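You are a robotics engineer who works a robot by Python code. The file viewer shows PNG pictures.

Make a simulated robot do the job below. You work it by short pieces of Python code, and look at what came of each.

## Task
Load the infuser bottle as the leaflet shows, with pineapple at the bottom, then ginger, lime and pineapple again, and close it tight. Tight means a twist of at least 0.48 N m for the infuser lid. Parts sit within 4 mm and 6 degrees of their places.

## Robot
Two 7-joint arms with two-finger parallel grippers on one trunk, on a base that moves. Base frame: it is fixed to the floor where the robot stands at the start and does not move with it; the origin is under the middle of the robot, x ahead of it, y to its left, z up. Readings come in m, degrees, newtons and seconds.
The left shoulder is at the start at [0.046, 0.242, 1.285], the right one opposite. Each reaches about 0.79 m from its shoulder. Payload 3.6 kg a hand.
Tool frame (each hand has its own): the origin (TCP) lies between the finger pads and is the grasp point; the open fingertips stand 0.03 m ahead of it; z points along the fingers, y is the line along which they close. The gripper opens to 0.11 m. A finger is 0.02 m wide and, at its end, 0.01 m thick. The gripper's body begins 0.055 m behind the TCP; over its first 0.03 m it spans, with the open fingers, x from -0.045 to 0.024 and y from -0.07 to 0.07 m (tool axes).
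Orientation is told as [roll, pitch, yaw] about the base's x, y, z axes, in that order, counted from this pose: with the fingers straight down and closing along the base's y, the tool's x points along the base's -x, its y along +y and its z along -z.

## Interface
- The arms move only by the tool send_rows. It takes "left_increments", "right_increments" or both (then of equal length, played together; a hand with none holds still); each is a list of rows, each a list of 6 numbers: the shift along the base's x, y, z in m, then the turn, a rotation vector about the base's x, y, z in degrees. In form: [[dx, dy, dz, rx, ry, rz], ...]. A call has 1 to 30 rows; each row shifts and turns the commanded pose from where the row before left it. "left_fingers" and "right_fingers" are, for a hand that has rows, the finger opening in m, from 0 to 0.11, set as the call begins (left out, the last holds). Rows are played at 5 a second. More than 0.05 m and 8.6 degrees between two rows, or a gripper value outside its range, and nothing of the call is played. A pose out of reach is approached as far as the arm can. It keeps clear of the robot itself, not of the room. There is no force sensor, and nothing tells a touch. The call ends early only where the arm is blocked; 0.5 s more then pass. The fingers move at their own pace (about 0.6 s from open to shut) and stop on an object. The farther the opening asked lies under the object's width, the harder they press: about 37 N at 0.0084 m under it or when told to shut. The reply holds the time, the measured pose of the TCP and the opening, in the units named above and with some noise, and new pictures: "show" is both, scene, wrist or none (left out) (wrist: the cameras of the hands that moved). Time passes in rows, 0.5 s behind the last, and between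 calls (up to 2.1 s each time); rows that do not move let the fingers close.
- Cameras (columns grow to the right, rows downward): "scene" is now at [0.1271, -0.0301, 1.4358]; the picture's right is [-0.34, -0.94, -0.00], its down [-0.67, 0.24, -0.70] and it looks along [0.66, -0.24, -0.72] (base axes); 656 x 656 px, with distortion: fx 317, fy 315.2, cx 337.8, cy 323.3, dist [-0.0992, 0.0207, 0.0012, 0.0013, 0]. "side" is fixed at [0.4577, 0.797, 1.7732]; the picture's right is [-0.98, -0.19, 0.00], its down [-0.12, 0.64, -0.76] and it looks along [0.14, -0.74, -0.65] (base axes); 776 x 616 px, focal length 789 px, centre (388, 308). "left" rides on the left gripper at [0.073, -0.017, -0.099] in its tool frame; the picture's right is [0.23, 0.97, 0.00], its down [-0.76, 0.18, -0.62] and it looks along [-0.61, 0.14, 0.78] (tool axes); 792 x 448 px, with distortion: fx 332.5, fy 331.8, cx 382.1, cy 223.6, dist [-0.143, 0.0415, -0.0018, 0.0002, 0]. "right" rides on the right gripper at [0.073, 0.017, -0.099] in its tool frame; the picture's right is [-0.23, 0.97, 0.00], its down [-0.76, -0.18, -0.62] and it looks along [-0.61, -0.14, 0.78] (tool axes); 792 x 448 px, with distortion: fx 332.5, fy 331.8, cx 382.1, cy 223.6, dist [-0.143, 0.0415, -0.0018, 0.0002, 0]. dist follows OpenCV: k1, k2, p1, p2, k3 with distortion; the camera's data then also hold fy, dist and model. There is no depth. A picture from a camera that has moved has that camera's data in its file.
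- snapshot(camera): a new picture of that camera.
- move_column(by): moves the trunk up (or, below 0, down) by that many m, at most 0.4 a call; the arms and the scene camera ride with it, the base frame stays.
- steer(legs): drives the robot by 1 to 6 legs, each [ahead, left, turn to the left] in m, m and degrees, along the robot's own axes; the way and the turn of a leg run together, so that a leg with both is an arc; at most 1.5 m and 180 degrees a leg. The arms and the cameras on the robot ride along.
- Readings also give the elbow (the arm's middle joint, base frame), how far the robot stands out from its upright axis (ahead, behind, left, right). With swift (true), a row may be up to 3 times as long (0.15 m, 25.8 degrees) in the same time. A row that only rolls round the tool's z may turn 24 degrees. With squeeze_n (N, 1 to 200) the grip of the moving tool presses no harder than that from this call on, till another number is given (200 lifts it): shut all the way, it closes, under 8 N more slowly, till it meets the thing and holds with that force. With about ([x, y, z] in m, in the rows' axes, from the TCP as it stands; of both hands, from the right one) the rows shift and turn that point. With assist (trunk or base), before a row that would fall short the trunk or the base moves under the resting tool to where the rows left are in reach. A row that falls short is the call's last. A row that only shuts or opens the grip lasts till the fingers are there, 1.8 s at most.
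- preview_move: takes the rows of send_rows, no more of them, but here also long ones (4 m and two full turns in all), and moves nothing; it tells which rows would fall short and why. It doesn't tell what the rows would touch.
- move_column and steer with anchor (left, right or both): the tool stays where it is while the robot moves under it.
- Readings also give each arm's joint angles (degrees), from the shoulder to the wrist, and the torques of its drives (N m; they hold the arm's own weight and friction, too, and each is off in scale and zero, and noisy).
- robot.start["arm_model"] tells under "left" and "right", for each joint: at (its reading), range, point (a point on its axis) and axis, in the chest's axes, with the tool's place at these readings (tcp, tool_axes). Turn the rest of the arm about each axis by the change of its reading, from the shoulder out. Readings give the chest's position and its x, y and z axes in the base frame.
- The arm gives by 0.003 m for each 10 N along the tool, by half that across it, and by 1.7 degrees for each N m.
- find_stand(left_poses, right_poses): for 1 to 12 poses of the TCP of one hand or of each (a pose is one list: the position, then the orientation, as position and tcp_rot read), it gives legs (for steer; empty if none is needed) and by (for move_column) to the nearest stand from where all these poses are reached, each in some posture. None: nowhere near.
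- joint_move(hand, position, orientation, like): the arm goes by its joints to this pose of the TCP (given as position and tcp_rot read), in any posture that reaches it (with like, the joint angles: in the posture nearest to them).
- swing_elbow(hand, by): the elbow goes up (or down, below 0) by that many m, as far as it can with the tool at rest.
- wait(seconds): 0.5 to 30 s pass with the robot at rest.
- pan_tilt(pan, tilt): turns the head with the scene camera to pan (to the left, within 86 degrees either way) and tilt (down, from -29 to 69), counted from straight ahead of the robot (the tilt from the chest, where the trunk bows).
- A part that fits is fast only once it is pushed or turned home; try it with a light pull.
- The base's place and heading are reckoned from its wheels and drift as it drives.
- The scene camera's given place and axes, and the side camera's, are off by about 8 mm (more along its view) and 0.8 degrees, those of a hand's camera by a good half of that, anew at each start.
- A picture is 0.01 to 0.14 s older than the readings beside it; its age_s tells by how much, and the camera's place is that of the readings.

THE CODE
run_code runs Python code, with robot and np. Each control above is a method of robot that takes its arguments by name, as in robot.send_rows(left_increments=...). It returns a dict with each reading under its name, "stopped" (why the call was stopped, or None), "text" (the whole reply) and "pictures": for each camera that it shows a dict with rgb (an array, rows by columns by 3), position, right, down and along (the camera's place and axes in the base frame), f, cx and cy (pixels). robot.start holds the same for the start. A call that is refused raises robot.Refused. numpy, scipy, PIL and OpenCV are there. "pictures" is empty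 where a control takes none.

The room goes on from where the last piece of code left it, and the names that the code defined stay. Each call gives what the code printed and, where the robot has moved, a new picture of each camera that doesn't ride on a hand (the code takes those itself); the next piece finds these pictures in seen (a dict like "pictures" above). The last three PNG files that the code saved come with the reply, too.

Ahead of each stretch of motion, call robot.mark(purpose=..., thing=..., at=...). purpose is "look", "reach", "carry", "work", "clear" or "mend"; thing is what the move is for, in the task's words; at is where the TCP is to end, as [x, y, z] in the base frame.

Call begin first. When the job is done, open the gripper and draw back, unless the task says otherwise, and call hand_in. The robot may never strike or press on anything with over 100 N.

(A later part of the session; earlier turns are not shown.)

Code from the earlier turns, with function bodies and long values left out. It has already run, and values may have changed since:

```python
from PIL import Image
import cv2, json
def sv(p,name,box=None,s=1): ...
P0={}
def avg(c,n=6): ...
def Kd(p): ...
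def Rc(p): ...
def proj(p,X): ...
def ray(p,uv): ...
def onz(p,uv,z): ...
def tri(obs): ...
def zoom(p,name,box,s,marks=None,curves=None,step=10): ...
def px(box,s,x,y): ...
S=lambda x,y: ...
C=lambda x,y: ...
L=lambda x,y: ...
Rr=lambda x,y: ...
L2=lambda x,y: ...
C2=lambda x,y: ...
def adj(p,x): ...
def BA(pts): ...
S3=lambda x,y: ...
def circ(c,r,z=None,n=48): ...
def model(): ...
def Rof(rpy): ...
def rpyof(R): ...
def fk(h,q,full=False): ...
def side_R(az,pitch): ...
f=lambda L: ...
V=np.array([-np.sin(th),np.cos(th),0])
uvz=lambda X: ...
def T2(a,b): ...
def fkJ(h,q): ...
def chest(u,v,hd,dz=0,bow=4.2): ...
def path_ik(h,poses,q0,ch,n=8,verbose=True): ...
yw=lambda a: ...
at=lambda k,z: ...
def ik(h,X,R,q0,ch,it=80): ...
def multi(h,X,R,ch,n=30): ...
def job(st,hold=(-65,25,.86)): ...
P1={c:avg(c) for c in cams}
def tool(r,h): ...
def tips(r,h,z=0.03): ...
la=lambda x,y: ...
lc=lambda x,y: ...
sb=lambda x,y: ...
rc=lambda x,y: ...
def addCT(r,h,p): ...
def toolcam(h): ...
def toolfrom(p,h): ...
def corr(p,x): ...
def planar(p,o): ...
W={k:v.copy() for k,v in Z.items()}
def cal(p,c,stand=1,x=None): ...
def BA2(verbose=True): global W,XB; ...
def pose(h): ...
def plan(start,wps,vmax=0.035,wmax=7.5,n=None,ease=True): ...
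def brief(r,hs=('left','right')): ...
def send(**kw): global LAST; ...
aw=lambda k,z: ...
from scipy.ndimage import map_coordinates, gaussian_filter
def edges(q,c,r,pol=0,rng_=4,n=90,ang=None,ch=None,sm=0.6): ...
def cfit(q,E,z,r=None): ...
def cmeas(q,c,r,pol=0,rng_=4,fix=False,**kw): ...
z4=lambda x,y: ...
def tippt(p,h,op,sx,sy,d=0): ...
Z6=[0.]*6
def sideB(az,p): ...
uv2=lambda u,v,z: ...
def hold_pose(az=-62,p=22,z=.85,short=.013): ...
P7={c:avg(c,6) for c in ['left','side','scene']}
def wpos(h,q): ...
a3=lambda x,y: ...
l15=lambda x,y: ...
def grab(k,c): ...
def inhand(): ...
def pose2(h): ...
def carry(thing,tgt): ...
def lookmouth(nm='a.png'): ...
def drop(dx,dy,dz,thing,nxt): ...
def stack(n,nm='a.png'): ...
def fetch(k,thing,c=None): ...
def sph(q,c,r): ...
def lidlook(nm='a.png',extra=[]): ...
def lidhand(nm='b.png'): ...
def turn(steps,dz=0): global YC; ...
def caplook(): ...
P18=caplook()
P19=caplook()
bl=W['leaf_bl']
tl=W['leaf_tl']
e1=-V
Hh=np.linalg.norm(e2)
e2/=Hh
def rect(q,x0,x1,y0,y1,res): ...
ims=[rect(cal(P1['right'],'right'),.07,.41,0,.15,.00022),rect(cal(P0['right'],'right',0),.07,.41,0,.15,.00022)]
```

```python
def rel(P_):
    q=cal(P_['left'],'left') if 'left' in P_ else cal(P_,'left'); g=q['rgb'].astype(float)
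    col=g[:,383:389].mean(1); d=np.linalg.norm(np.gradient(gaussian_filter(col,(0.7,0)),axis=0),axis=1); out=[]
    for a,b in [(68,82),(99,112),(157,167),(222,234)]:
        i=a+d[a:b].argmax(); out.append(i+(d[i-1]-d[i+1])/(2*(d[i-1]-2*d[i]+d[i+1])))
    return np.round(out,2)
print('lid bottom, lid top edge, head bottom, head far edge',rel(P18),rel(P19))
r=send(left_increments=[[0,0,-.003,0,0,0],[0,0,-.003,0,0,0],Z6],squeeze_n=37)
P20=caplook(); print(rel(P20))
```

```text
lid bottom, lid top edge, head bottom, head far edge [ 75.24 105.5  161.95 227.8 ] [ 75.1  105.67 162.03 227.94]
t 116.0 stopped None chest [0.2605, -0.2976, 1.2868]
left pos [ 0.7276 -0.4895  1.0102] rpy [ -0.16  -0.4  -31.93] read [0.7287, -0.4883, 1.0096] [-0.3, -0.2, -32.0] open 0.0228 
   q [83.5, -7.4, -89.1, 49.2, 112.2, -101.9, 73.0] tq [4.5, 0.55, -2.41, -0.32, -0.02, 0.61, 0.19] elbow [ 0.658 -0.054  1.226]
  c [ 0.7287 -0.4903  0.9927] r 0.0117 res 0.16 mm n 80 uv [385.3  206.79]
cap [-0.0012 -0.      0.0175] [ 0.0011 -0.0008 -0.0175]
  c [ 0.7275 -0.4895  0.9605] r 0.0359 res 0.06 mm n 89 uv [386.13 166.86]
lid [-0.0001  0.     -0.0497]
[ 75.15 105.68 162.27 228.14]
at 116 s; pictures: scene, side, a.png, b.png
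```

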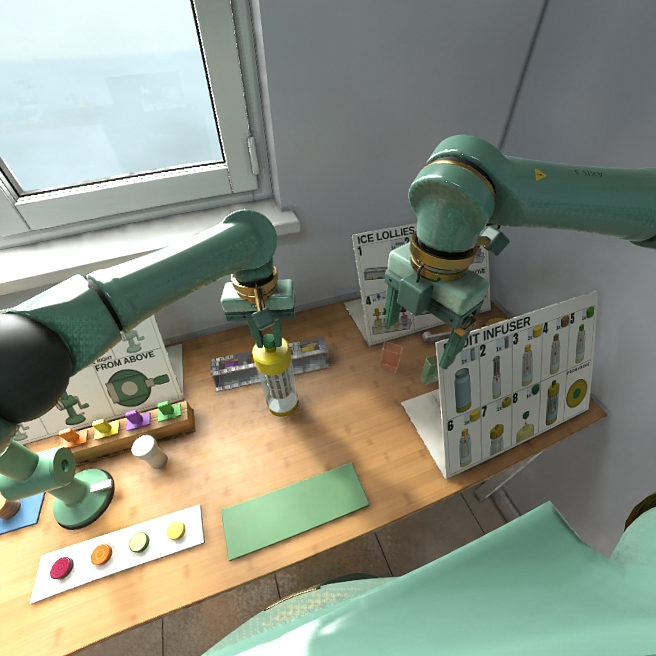

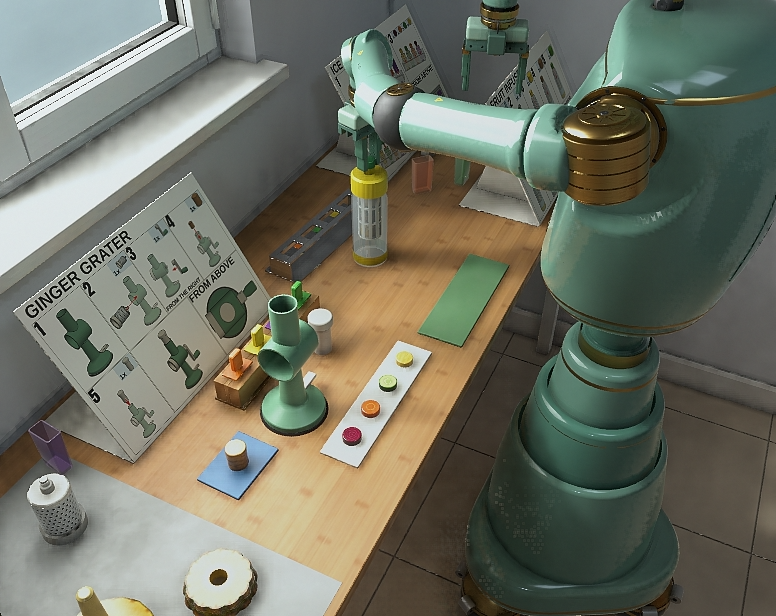

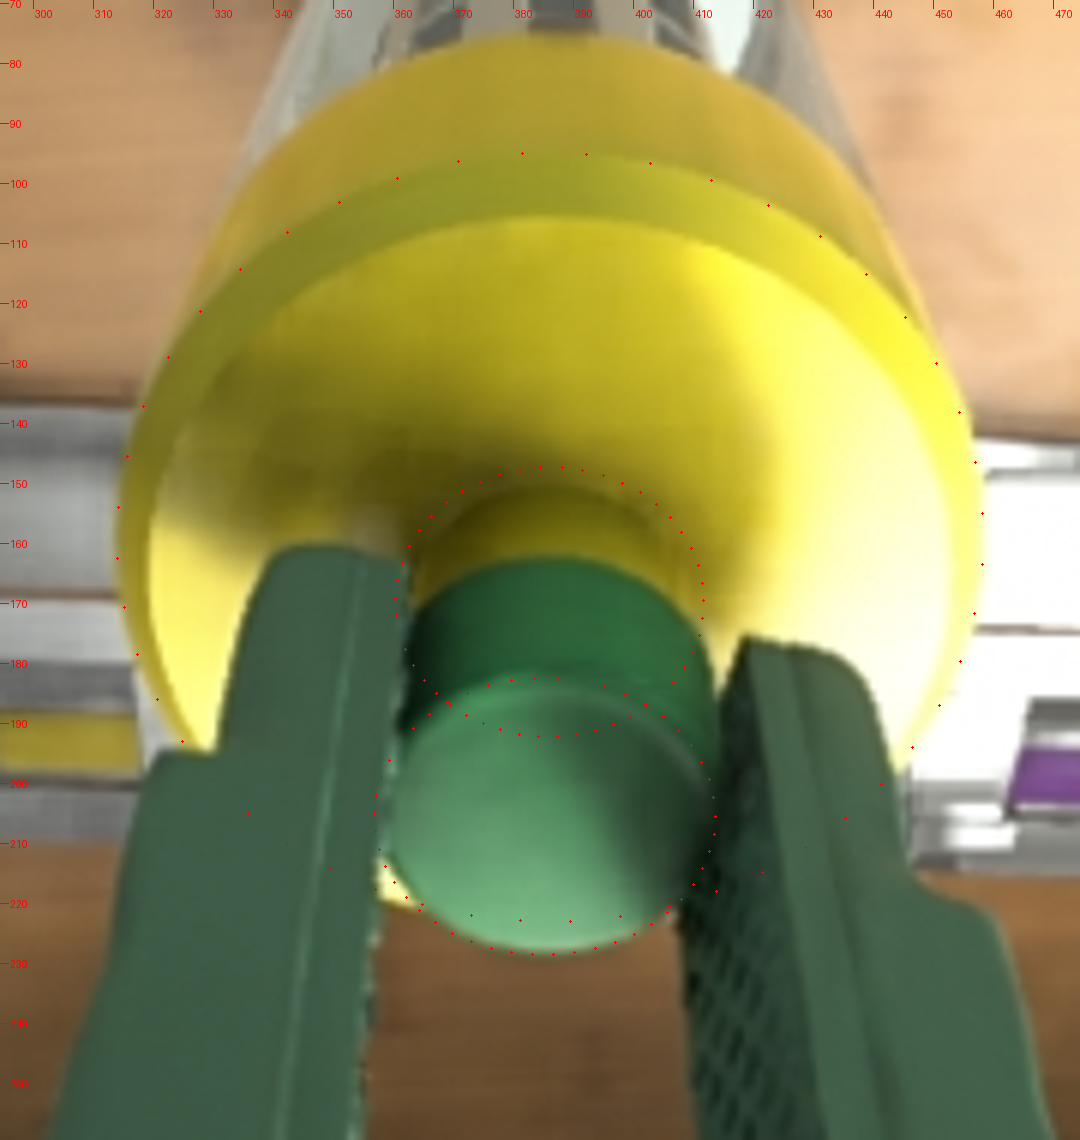

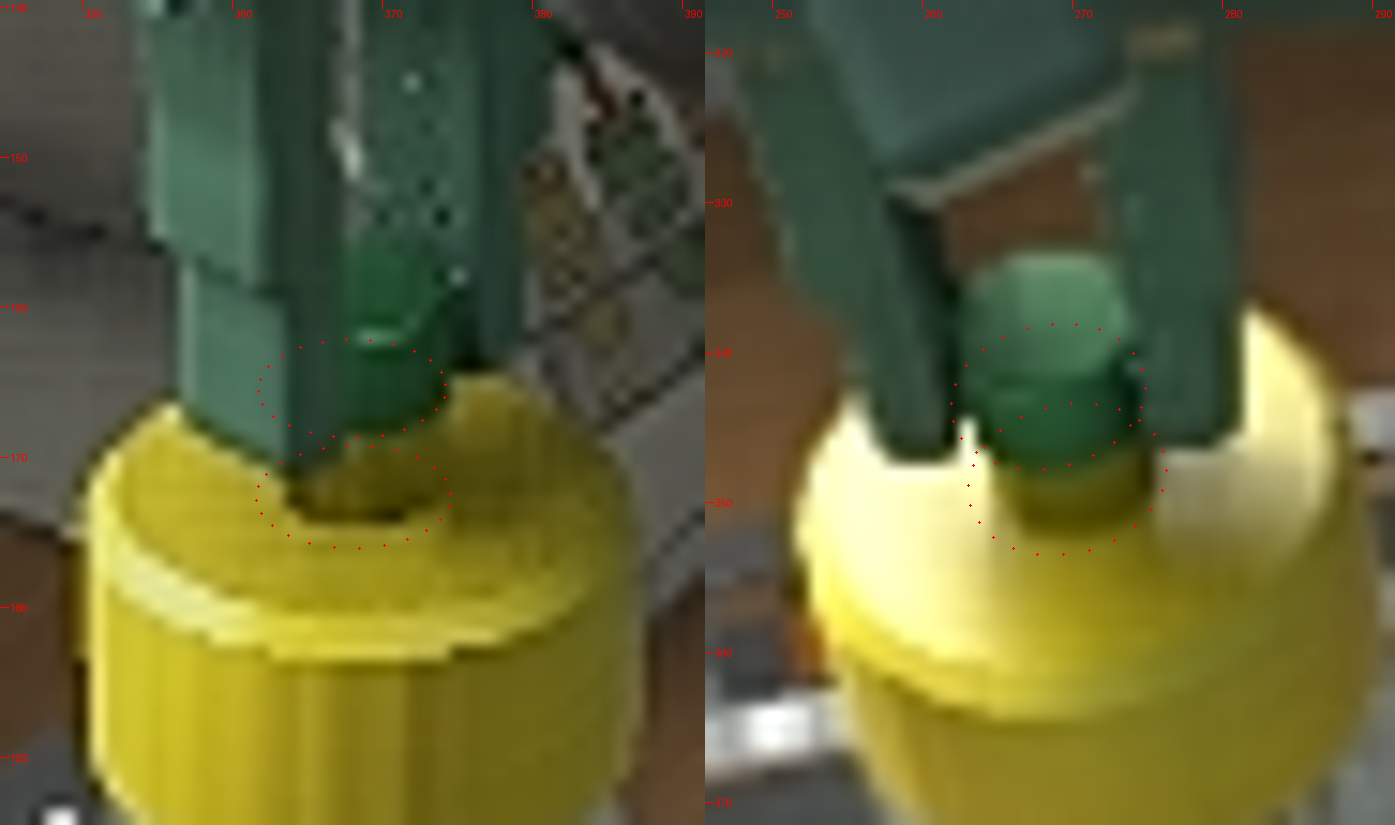

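```python
r=send(left_increments=[[0,0,.005,0,0,0],[0,0,.006,0,0,0],[0,0,.004,0,0,0],[0,0,.002,0,0,0]])
P21=caplook(); print(rel(P21))
Image.fromarray(np.hstack([P20['side']['rgb'][145:275,340:398],P21['side']['rgb'][145:275,340:398]])).resize((928,1040),Image.BICUBIC).save('c.png')
```

```text
t 117.1 stopped None chest [0.2629, -0.2984, 1.2862]
left pos [ 0.7291 -0.4891  1.0141] rpy [ -0.12   0.06 -32.  ] read [0.7281, -0.4884, 1.0145] [0.1, 0.1, -31.9] open 0.0228 
   q [84.1, -7.1, -89.0, 50.1, 113.1, -103.1, 74.1] tq [17.9, -0.63, 3.62, 0.16, -0.08, 0.09, 0.13] elbow [ 0.656 -0.051  1.233]
  c [ 0.7301 -0.4897  0.9966] r 0.0117 res 0.16 mm n 78 uv [385.32 206.71]
cap [-0.0012 -0.      0.0175] [ 0.0009 -0.0007 -0.0175]
  c [ 0.731  -0.4895  0.9605] r 0.0370 res 0.07 mm n 89 uv [386.2  167.21]
lid [ 0.0018 -0.0004 -0.0536]
[ 75.29 105.71 162.24 228.13]
at 117 s; pictures: scene, side, a.png, b.png, c.png
```

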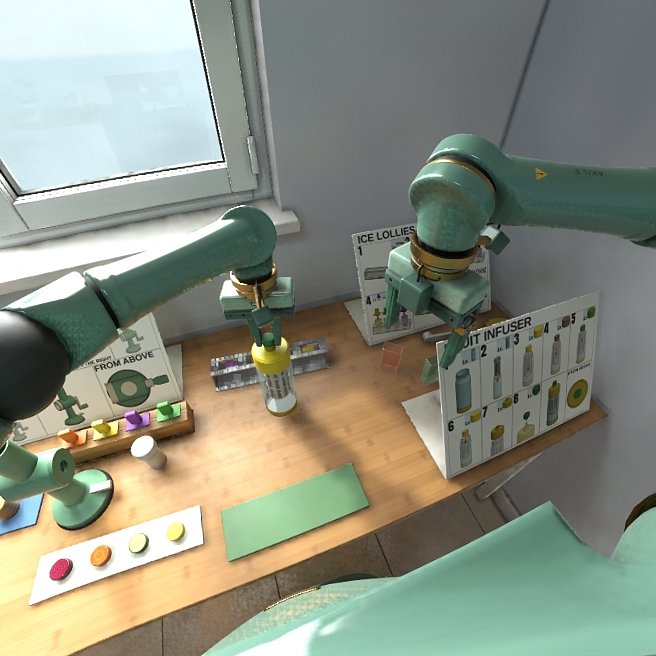

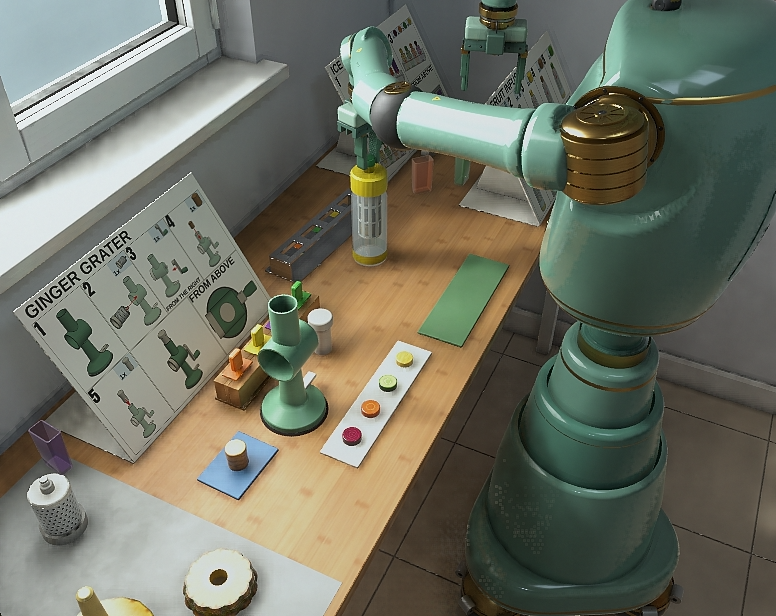

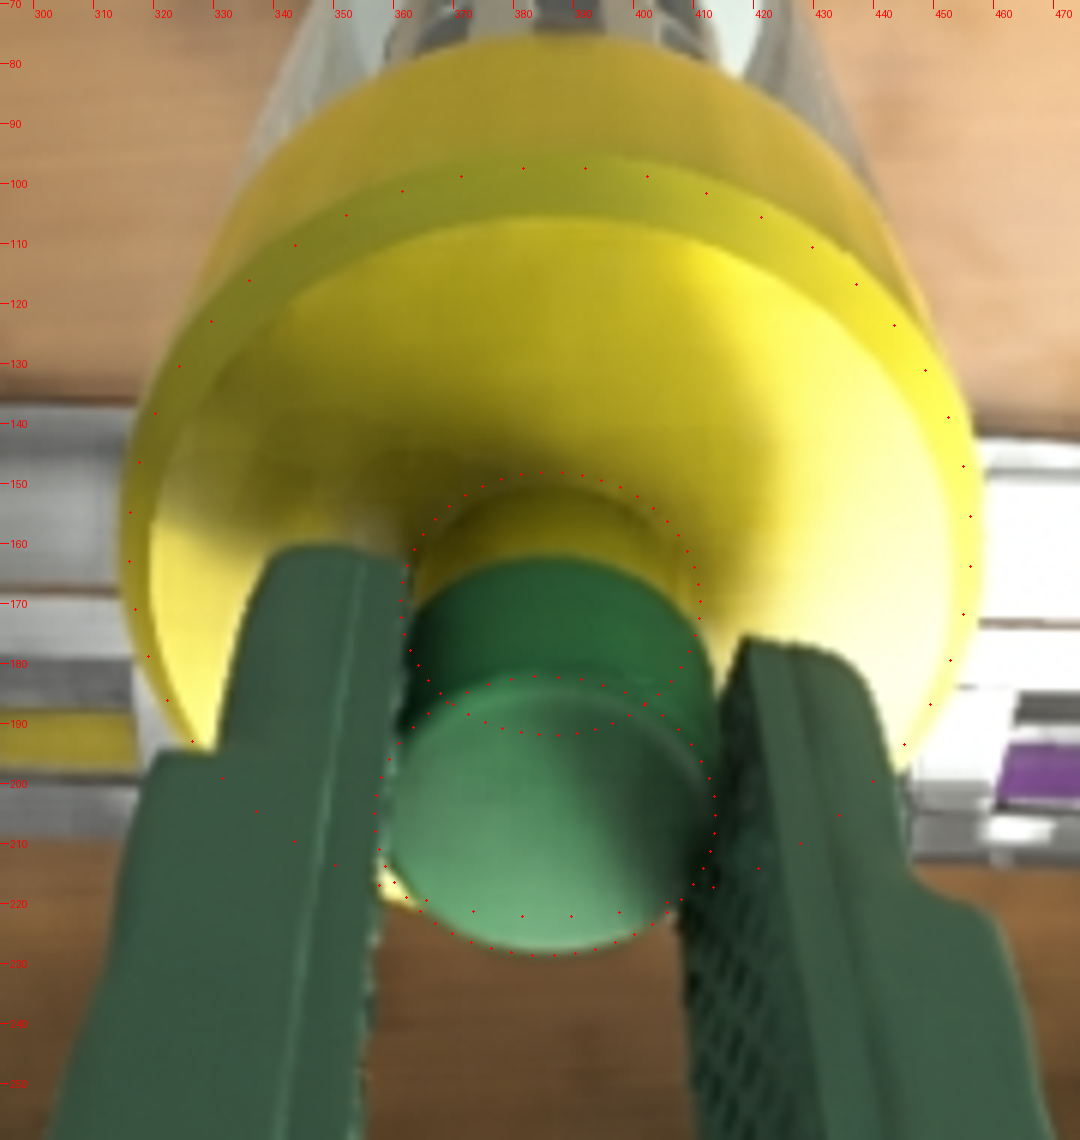

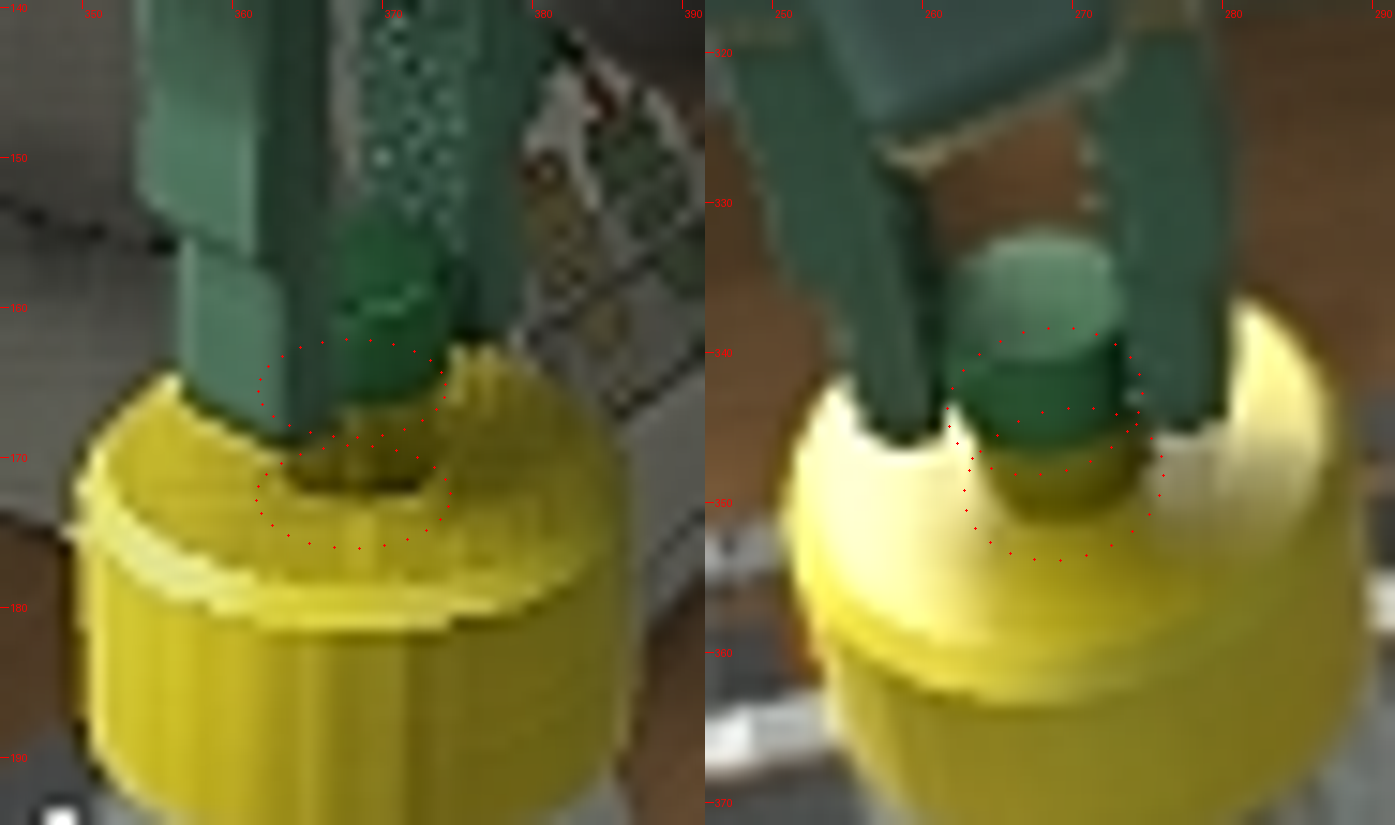

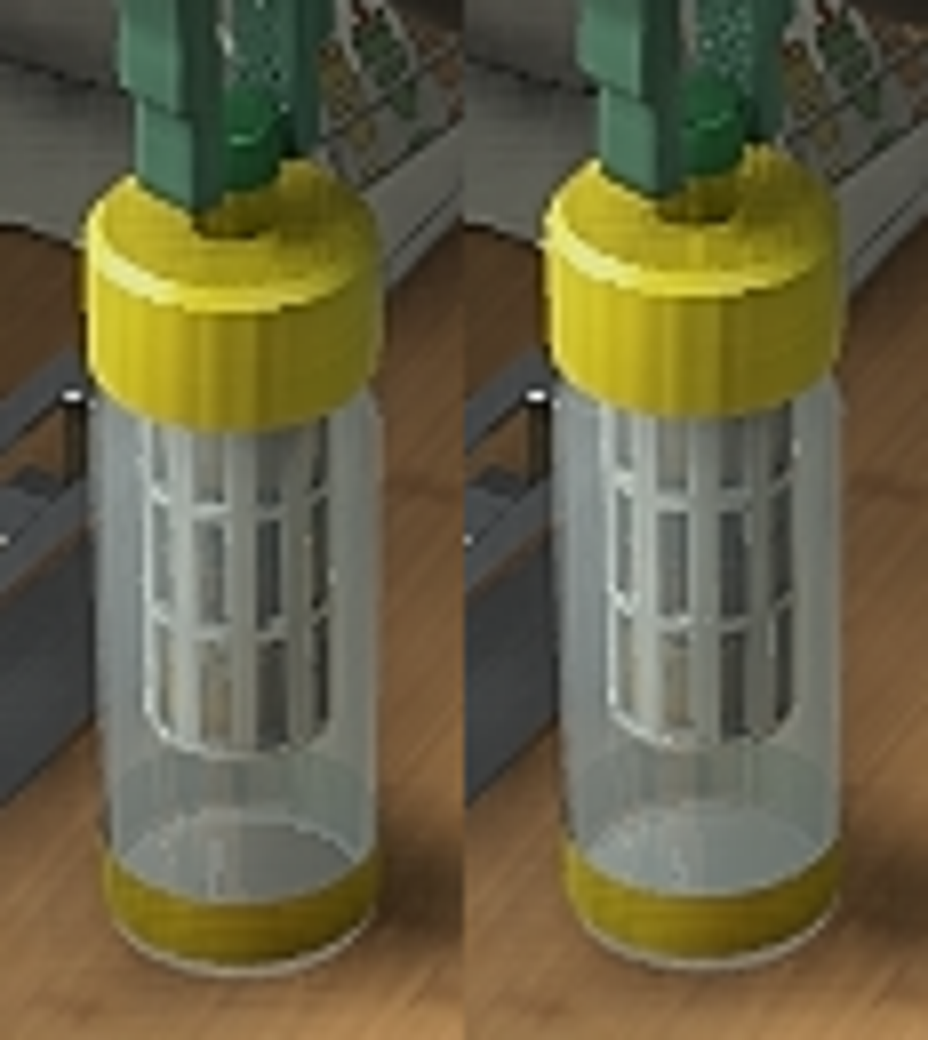

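```python
r=send(left_increments=[[0,0,-.003,0,0,0],[0,0,-.002,0,0,0]])
Xe=uv2(.66,-.04,1.09)
robot.mark(purpose='clear',thing='spout cap',at=[float(v) for v in Xe])
X,R=pose2('left')
rl=[Z6]+plan((X,R),[(X+[0,0,.04],None),(Xe,yw(-30))],vmax=.04)
r=send(left_increments=rl,left_fingers=0.08)
PF={c:avg(c,10) for c in ['side','scene','left']}
sp=W['sp']; ims=[]; cs=[circ(sp,.012,.9935,n=24),circ(sp,.0358,.9295),circ(sp,.036,.762)]
for c,box,s in [('side',(338,145,400,275),8),('scene',(240,320,310,450),8)]:
    q=cal(PF[c],c); zoom(q,'a.png',box,s,curves=[proj(q,k) for k in cs]); ims.append(np.array(Image.open('a.png')))
Image.fromarray(np.hstack(ims)).save('a.png')
d=np.abs(PF['side']['rgb'].astype(float)-P0['side']['rgb']).max(2); Image.fromarray(np.clip(d*3,0,255).astype(np.uint8)).resize((1164,924)).save('b.png')
sv(PF['left'],'c.png',None,1.5)
```

```text
t 118.7 stopped None chest [0.2624, -0.298, 1.2863]
left pos [ 0.7274 -0.4894  1.0113] rpy [ -0.06  -0.12 -32.01] read [0.7273, -0.488, 1.0098] [0.1, 0.0, -31.9] open 0.0228 
   q [83.6, -6.9, -89.1, 50.4, 112.5, -102.5, 73.9] tq [14.69, 0.18, 2.23, 0.39, -0.08, 0.25, 0.17] elbow [ 0.657 -0.048  1.23 ]
t 122.0 stopped None chest [0.2627, -0.298, 1.2863]
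left pos [ 0.6257 -0.2113  1.0904] rpy [ -0.24  -0.15 -30.14] read [0.6258, -0.2107, 1.0902] [-0.3, -0.1, -30.2] open 0.0797 
   q [95.3, 50.3, -92.3, 129.8, 123.6, -106.9, 99.6] tq [11.0, 0.88, 3.56, -0.84, 0.01, 0.01, 0.13] elbow [0.581 0.241 1.288]
at 122 s; pictures: scene, side, a.png, b.png, c.png
```

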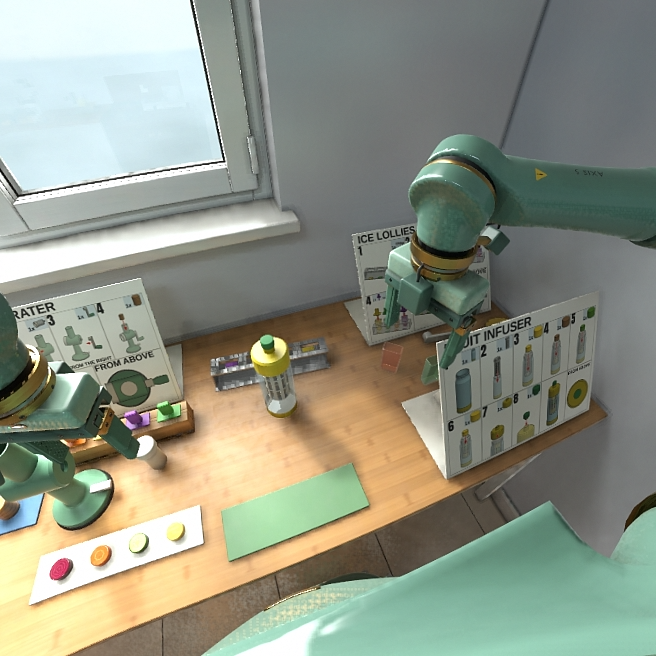

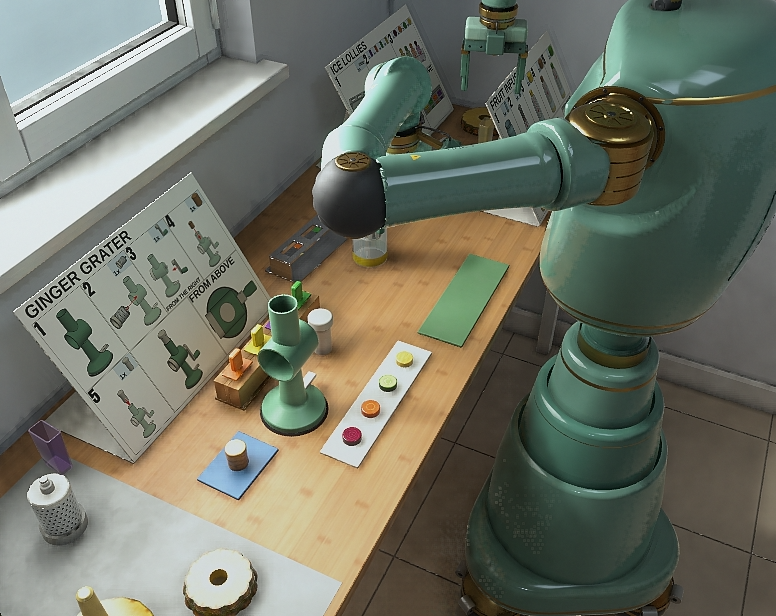

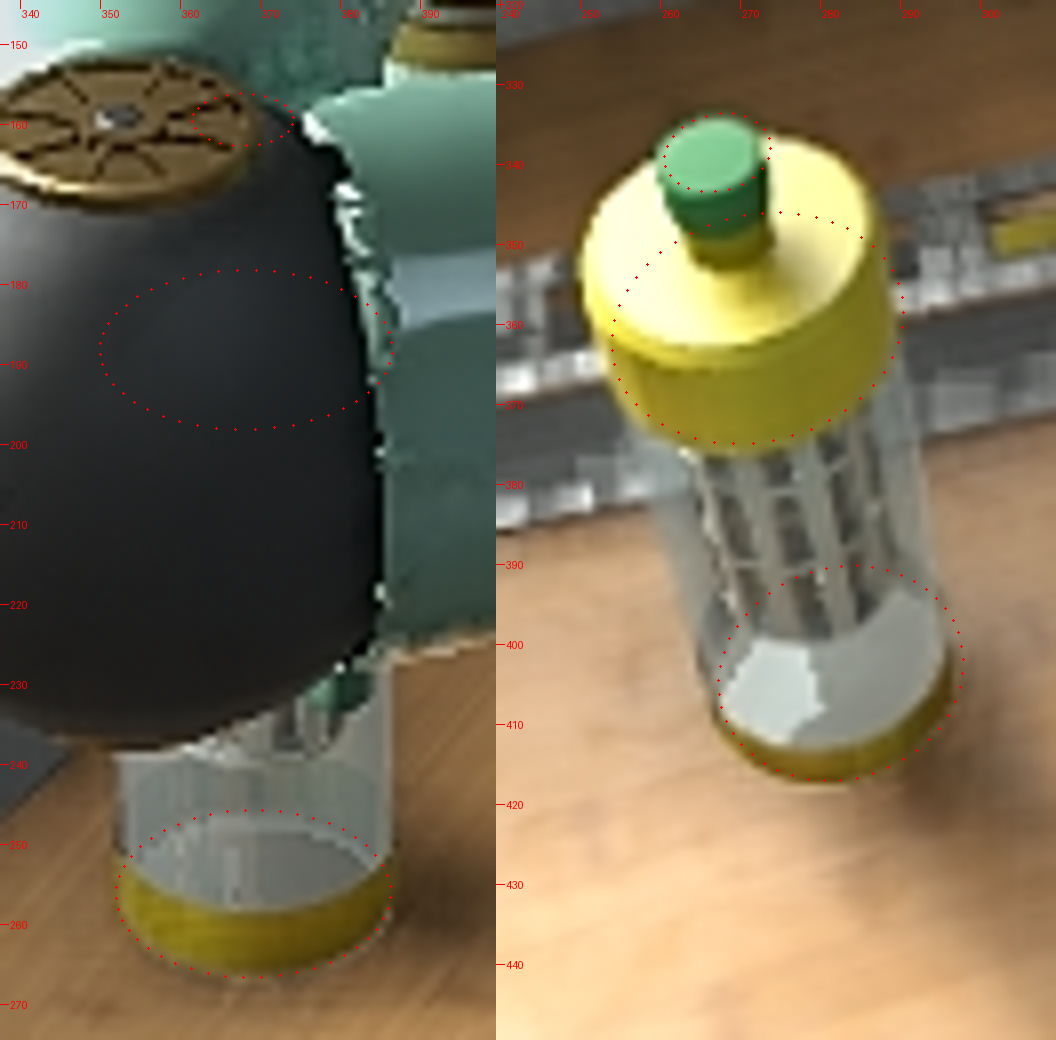

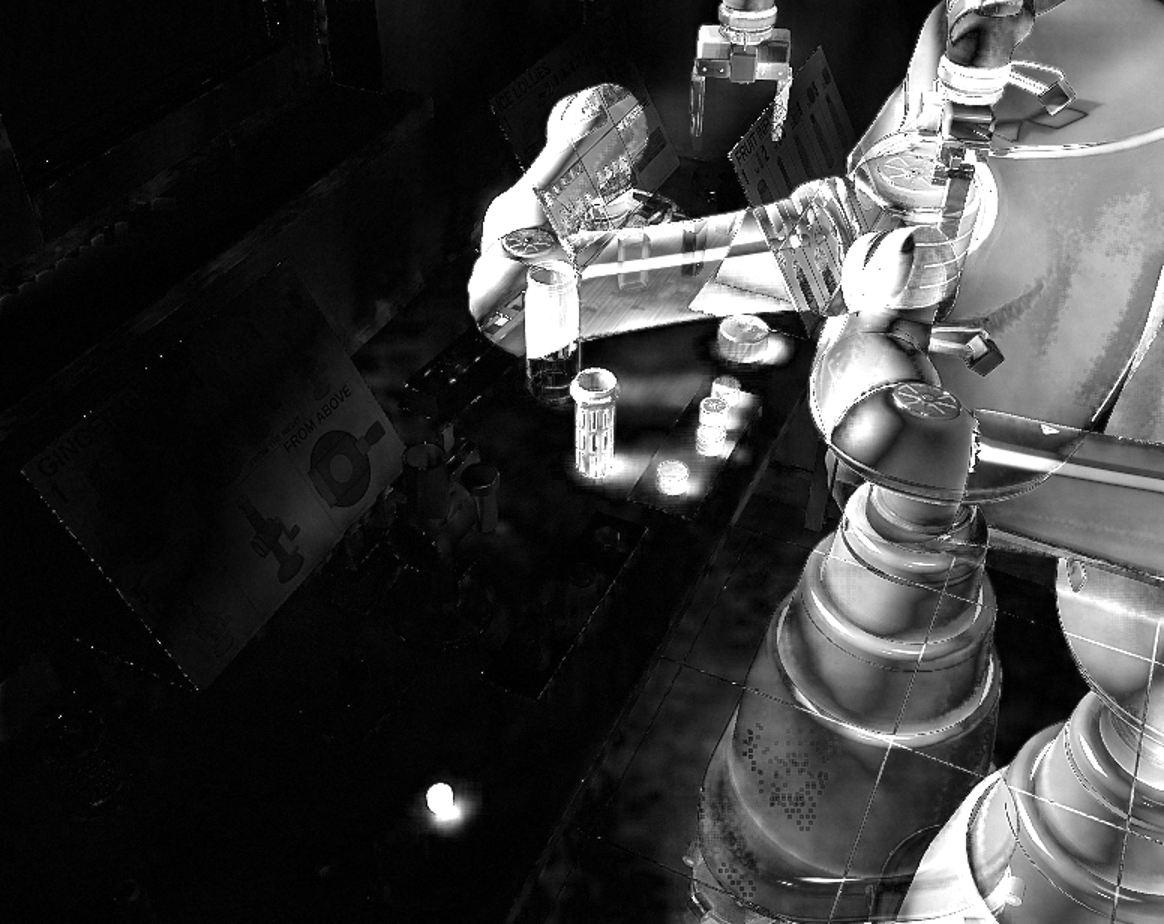

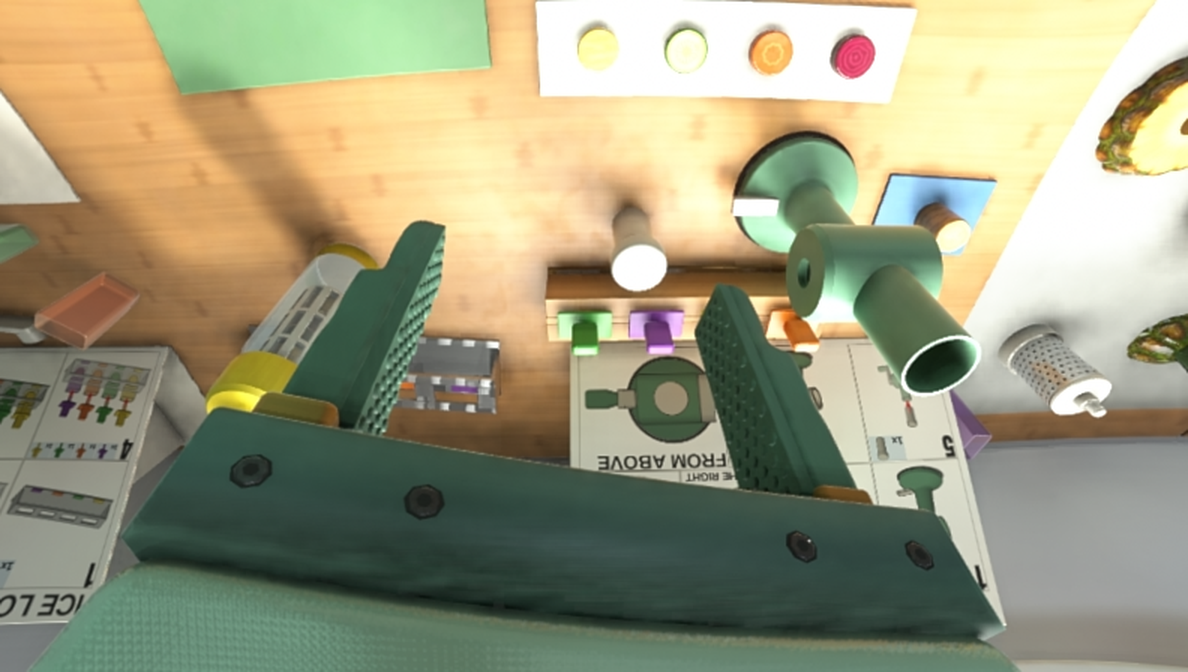

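Request:
hand_in()

```text
Handed in.
```

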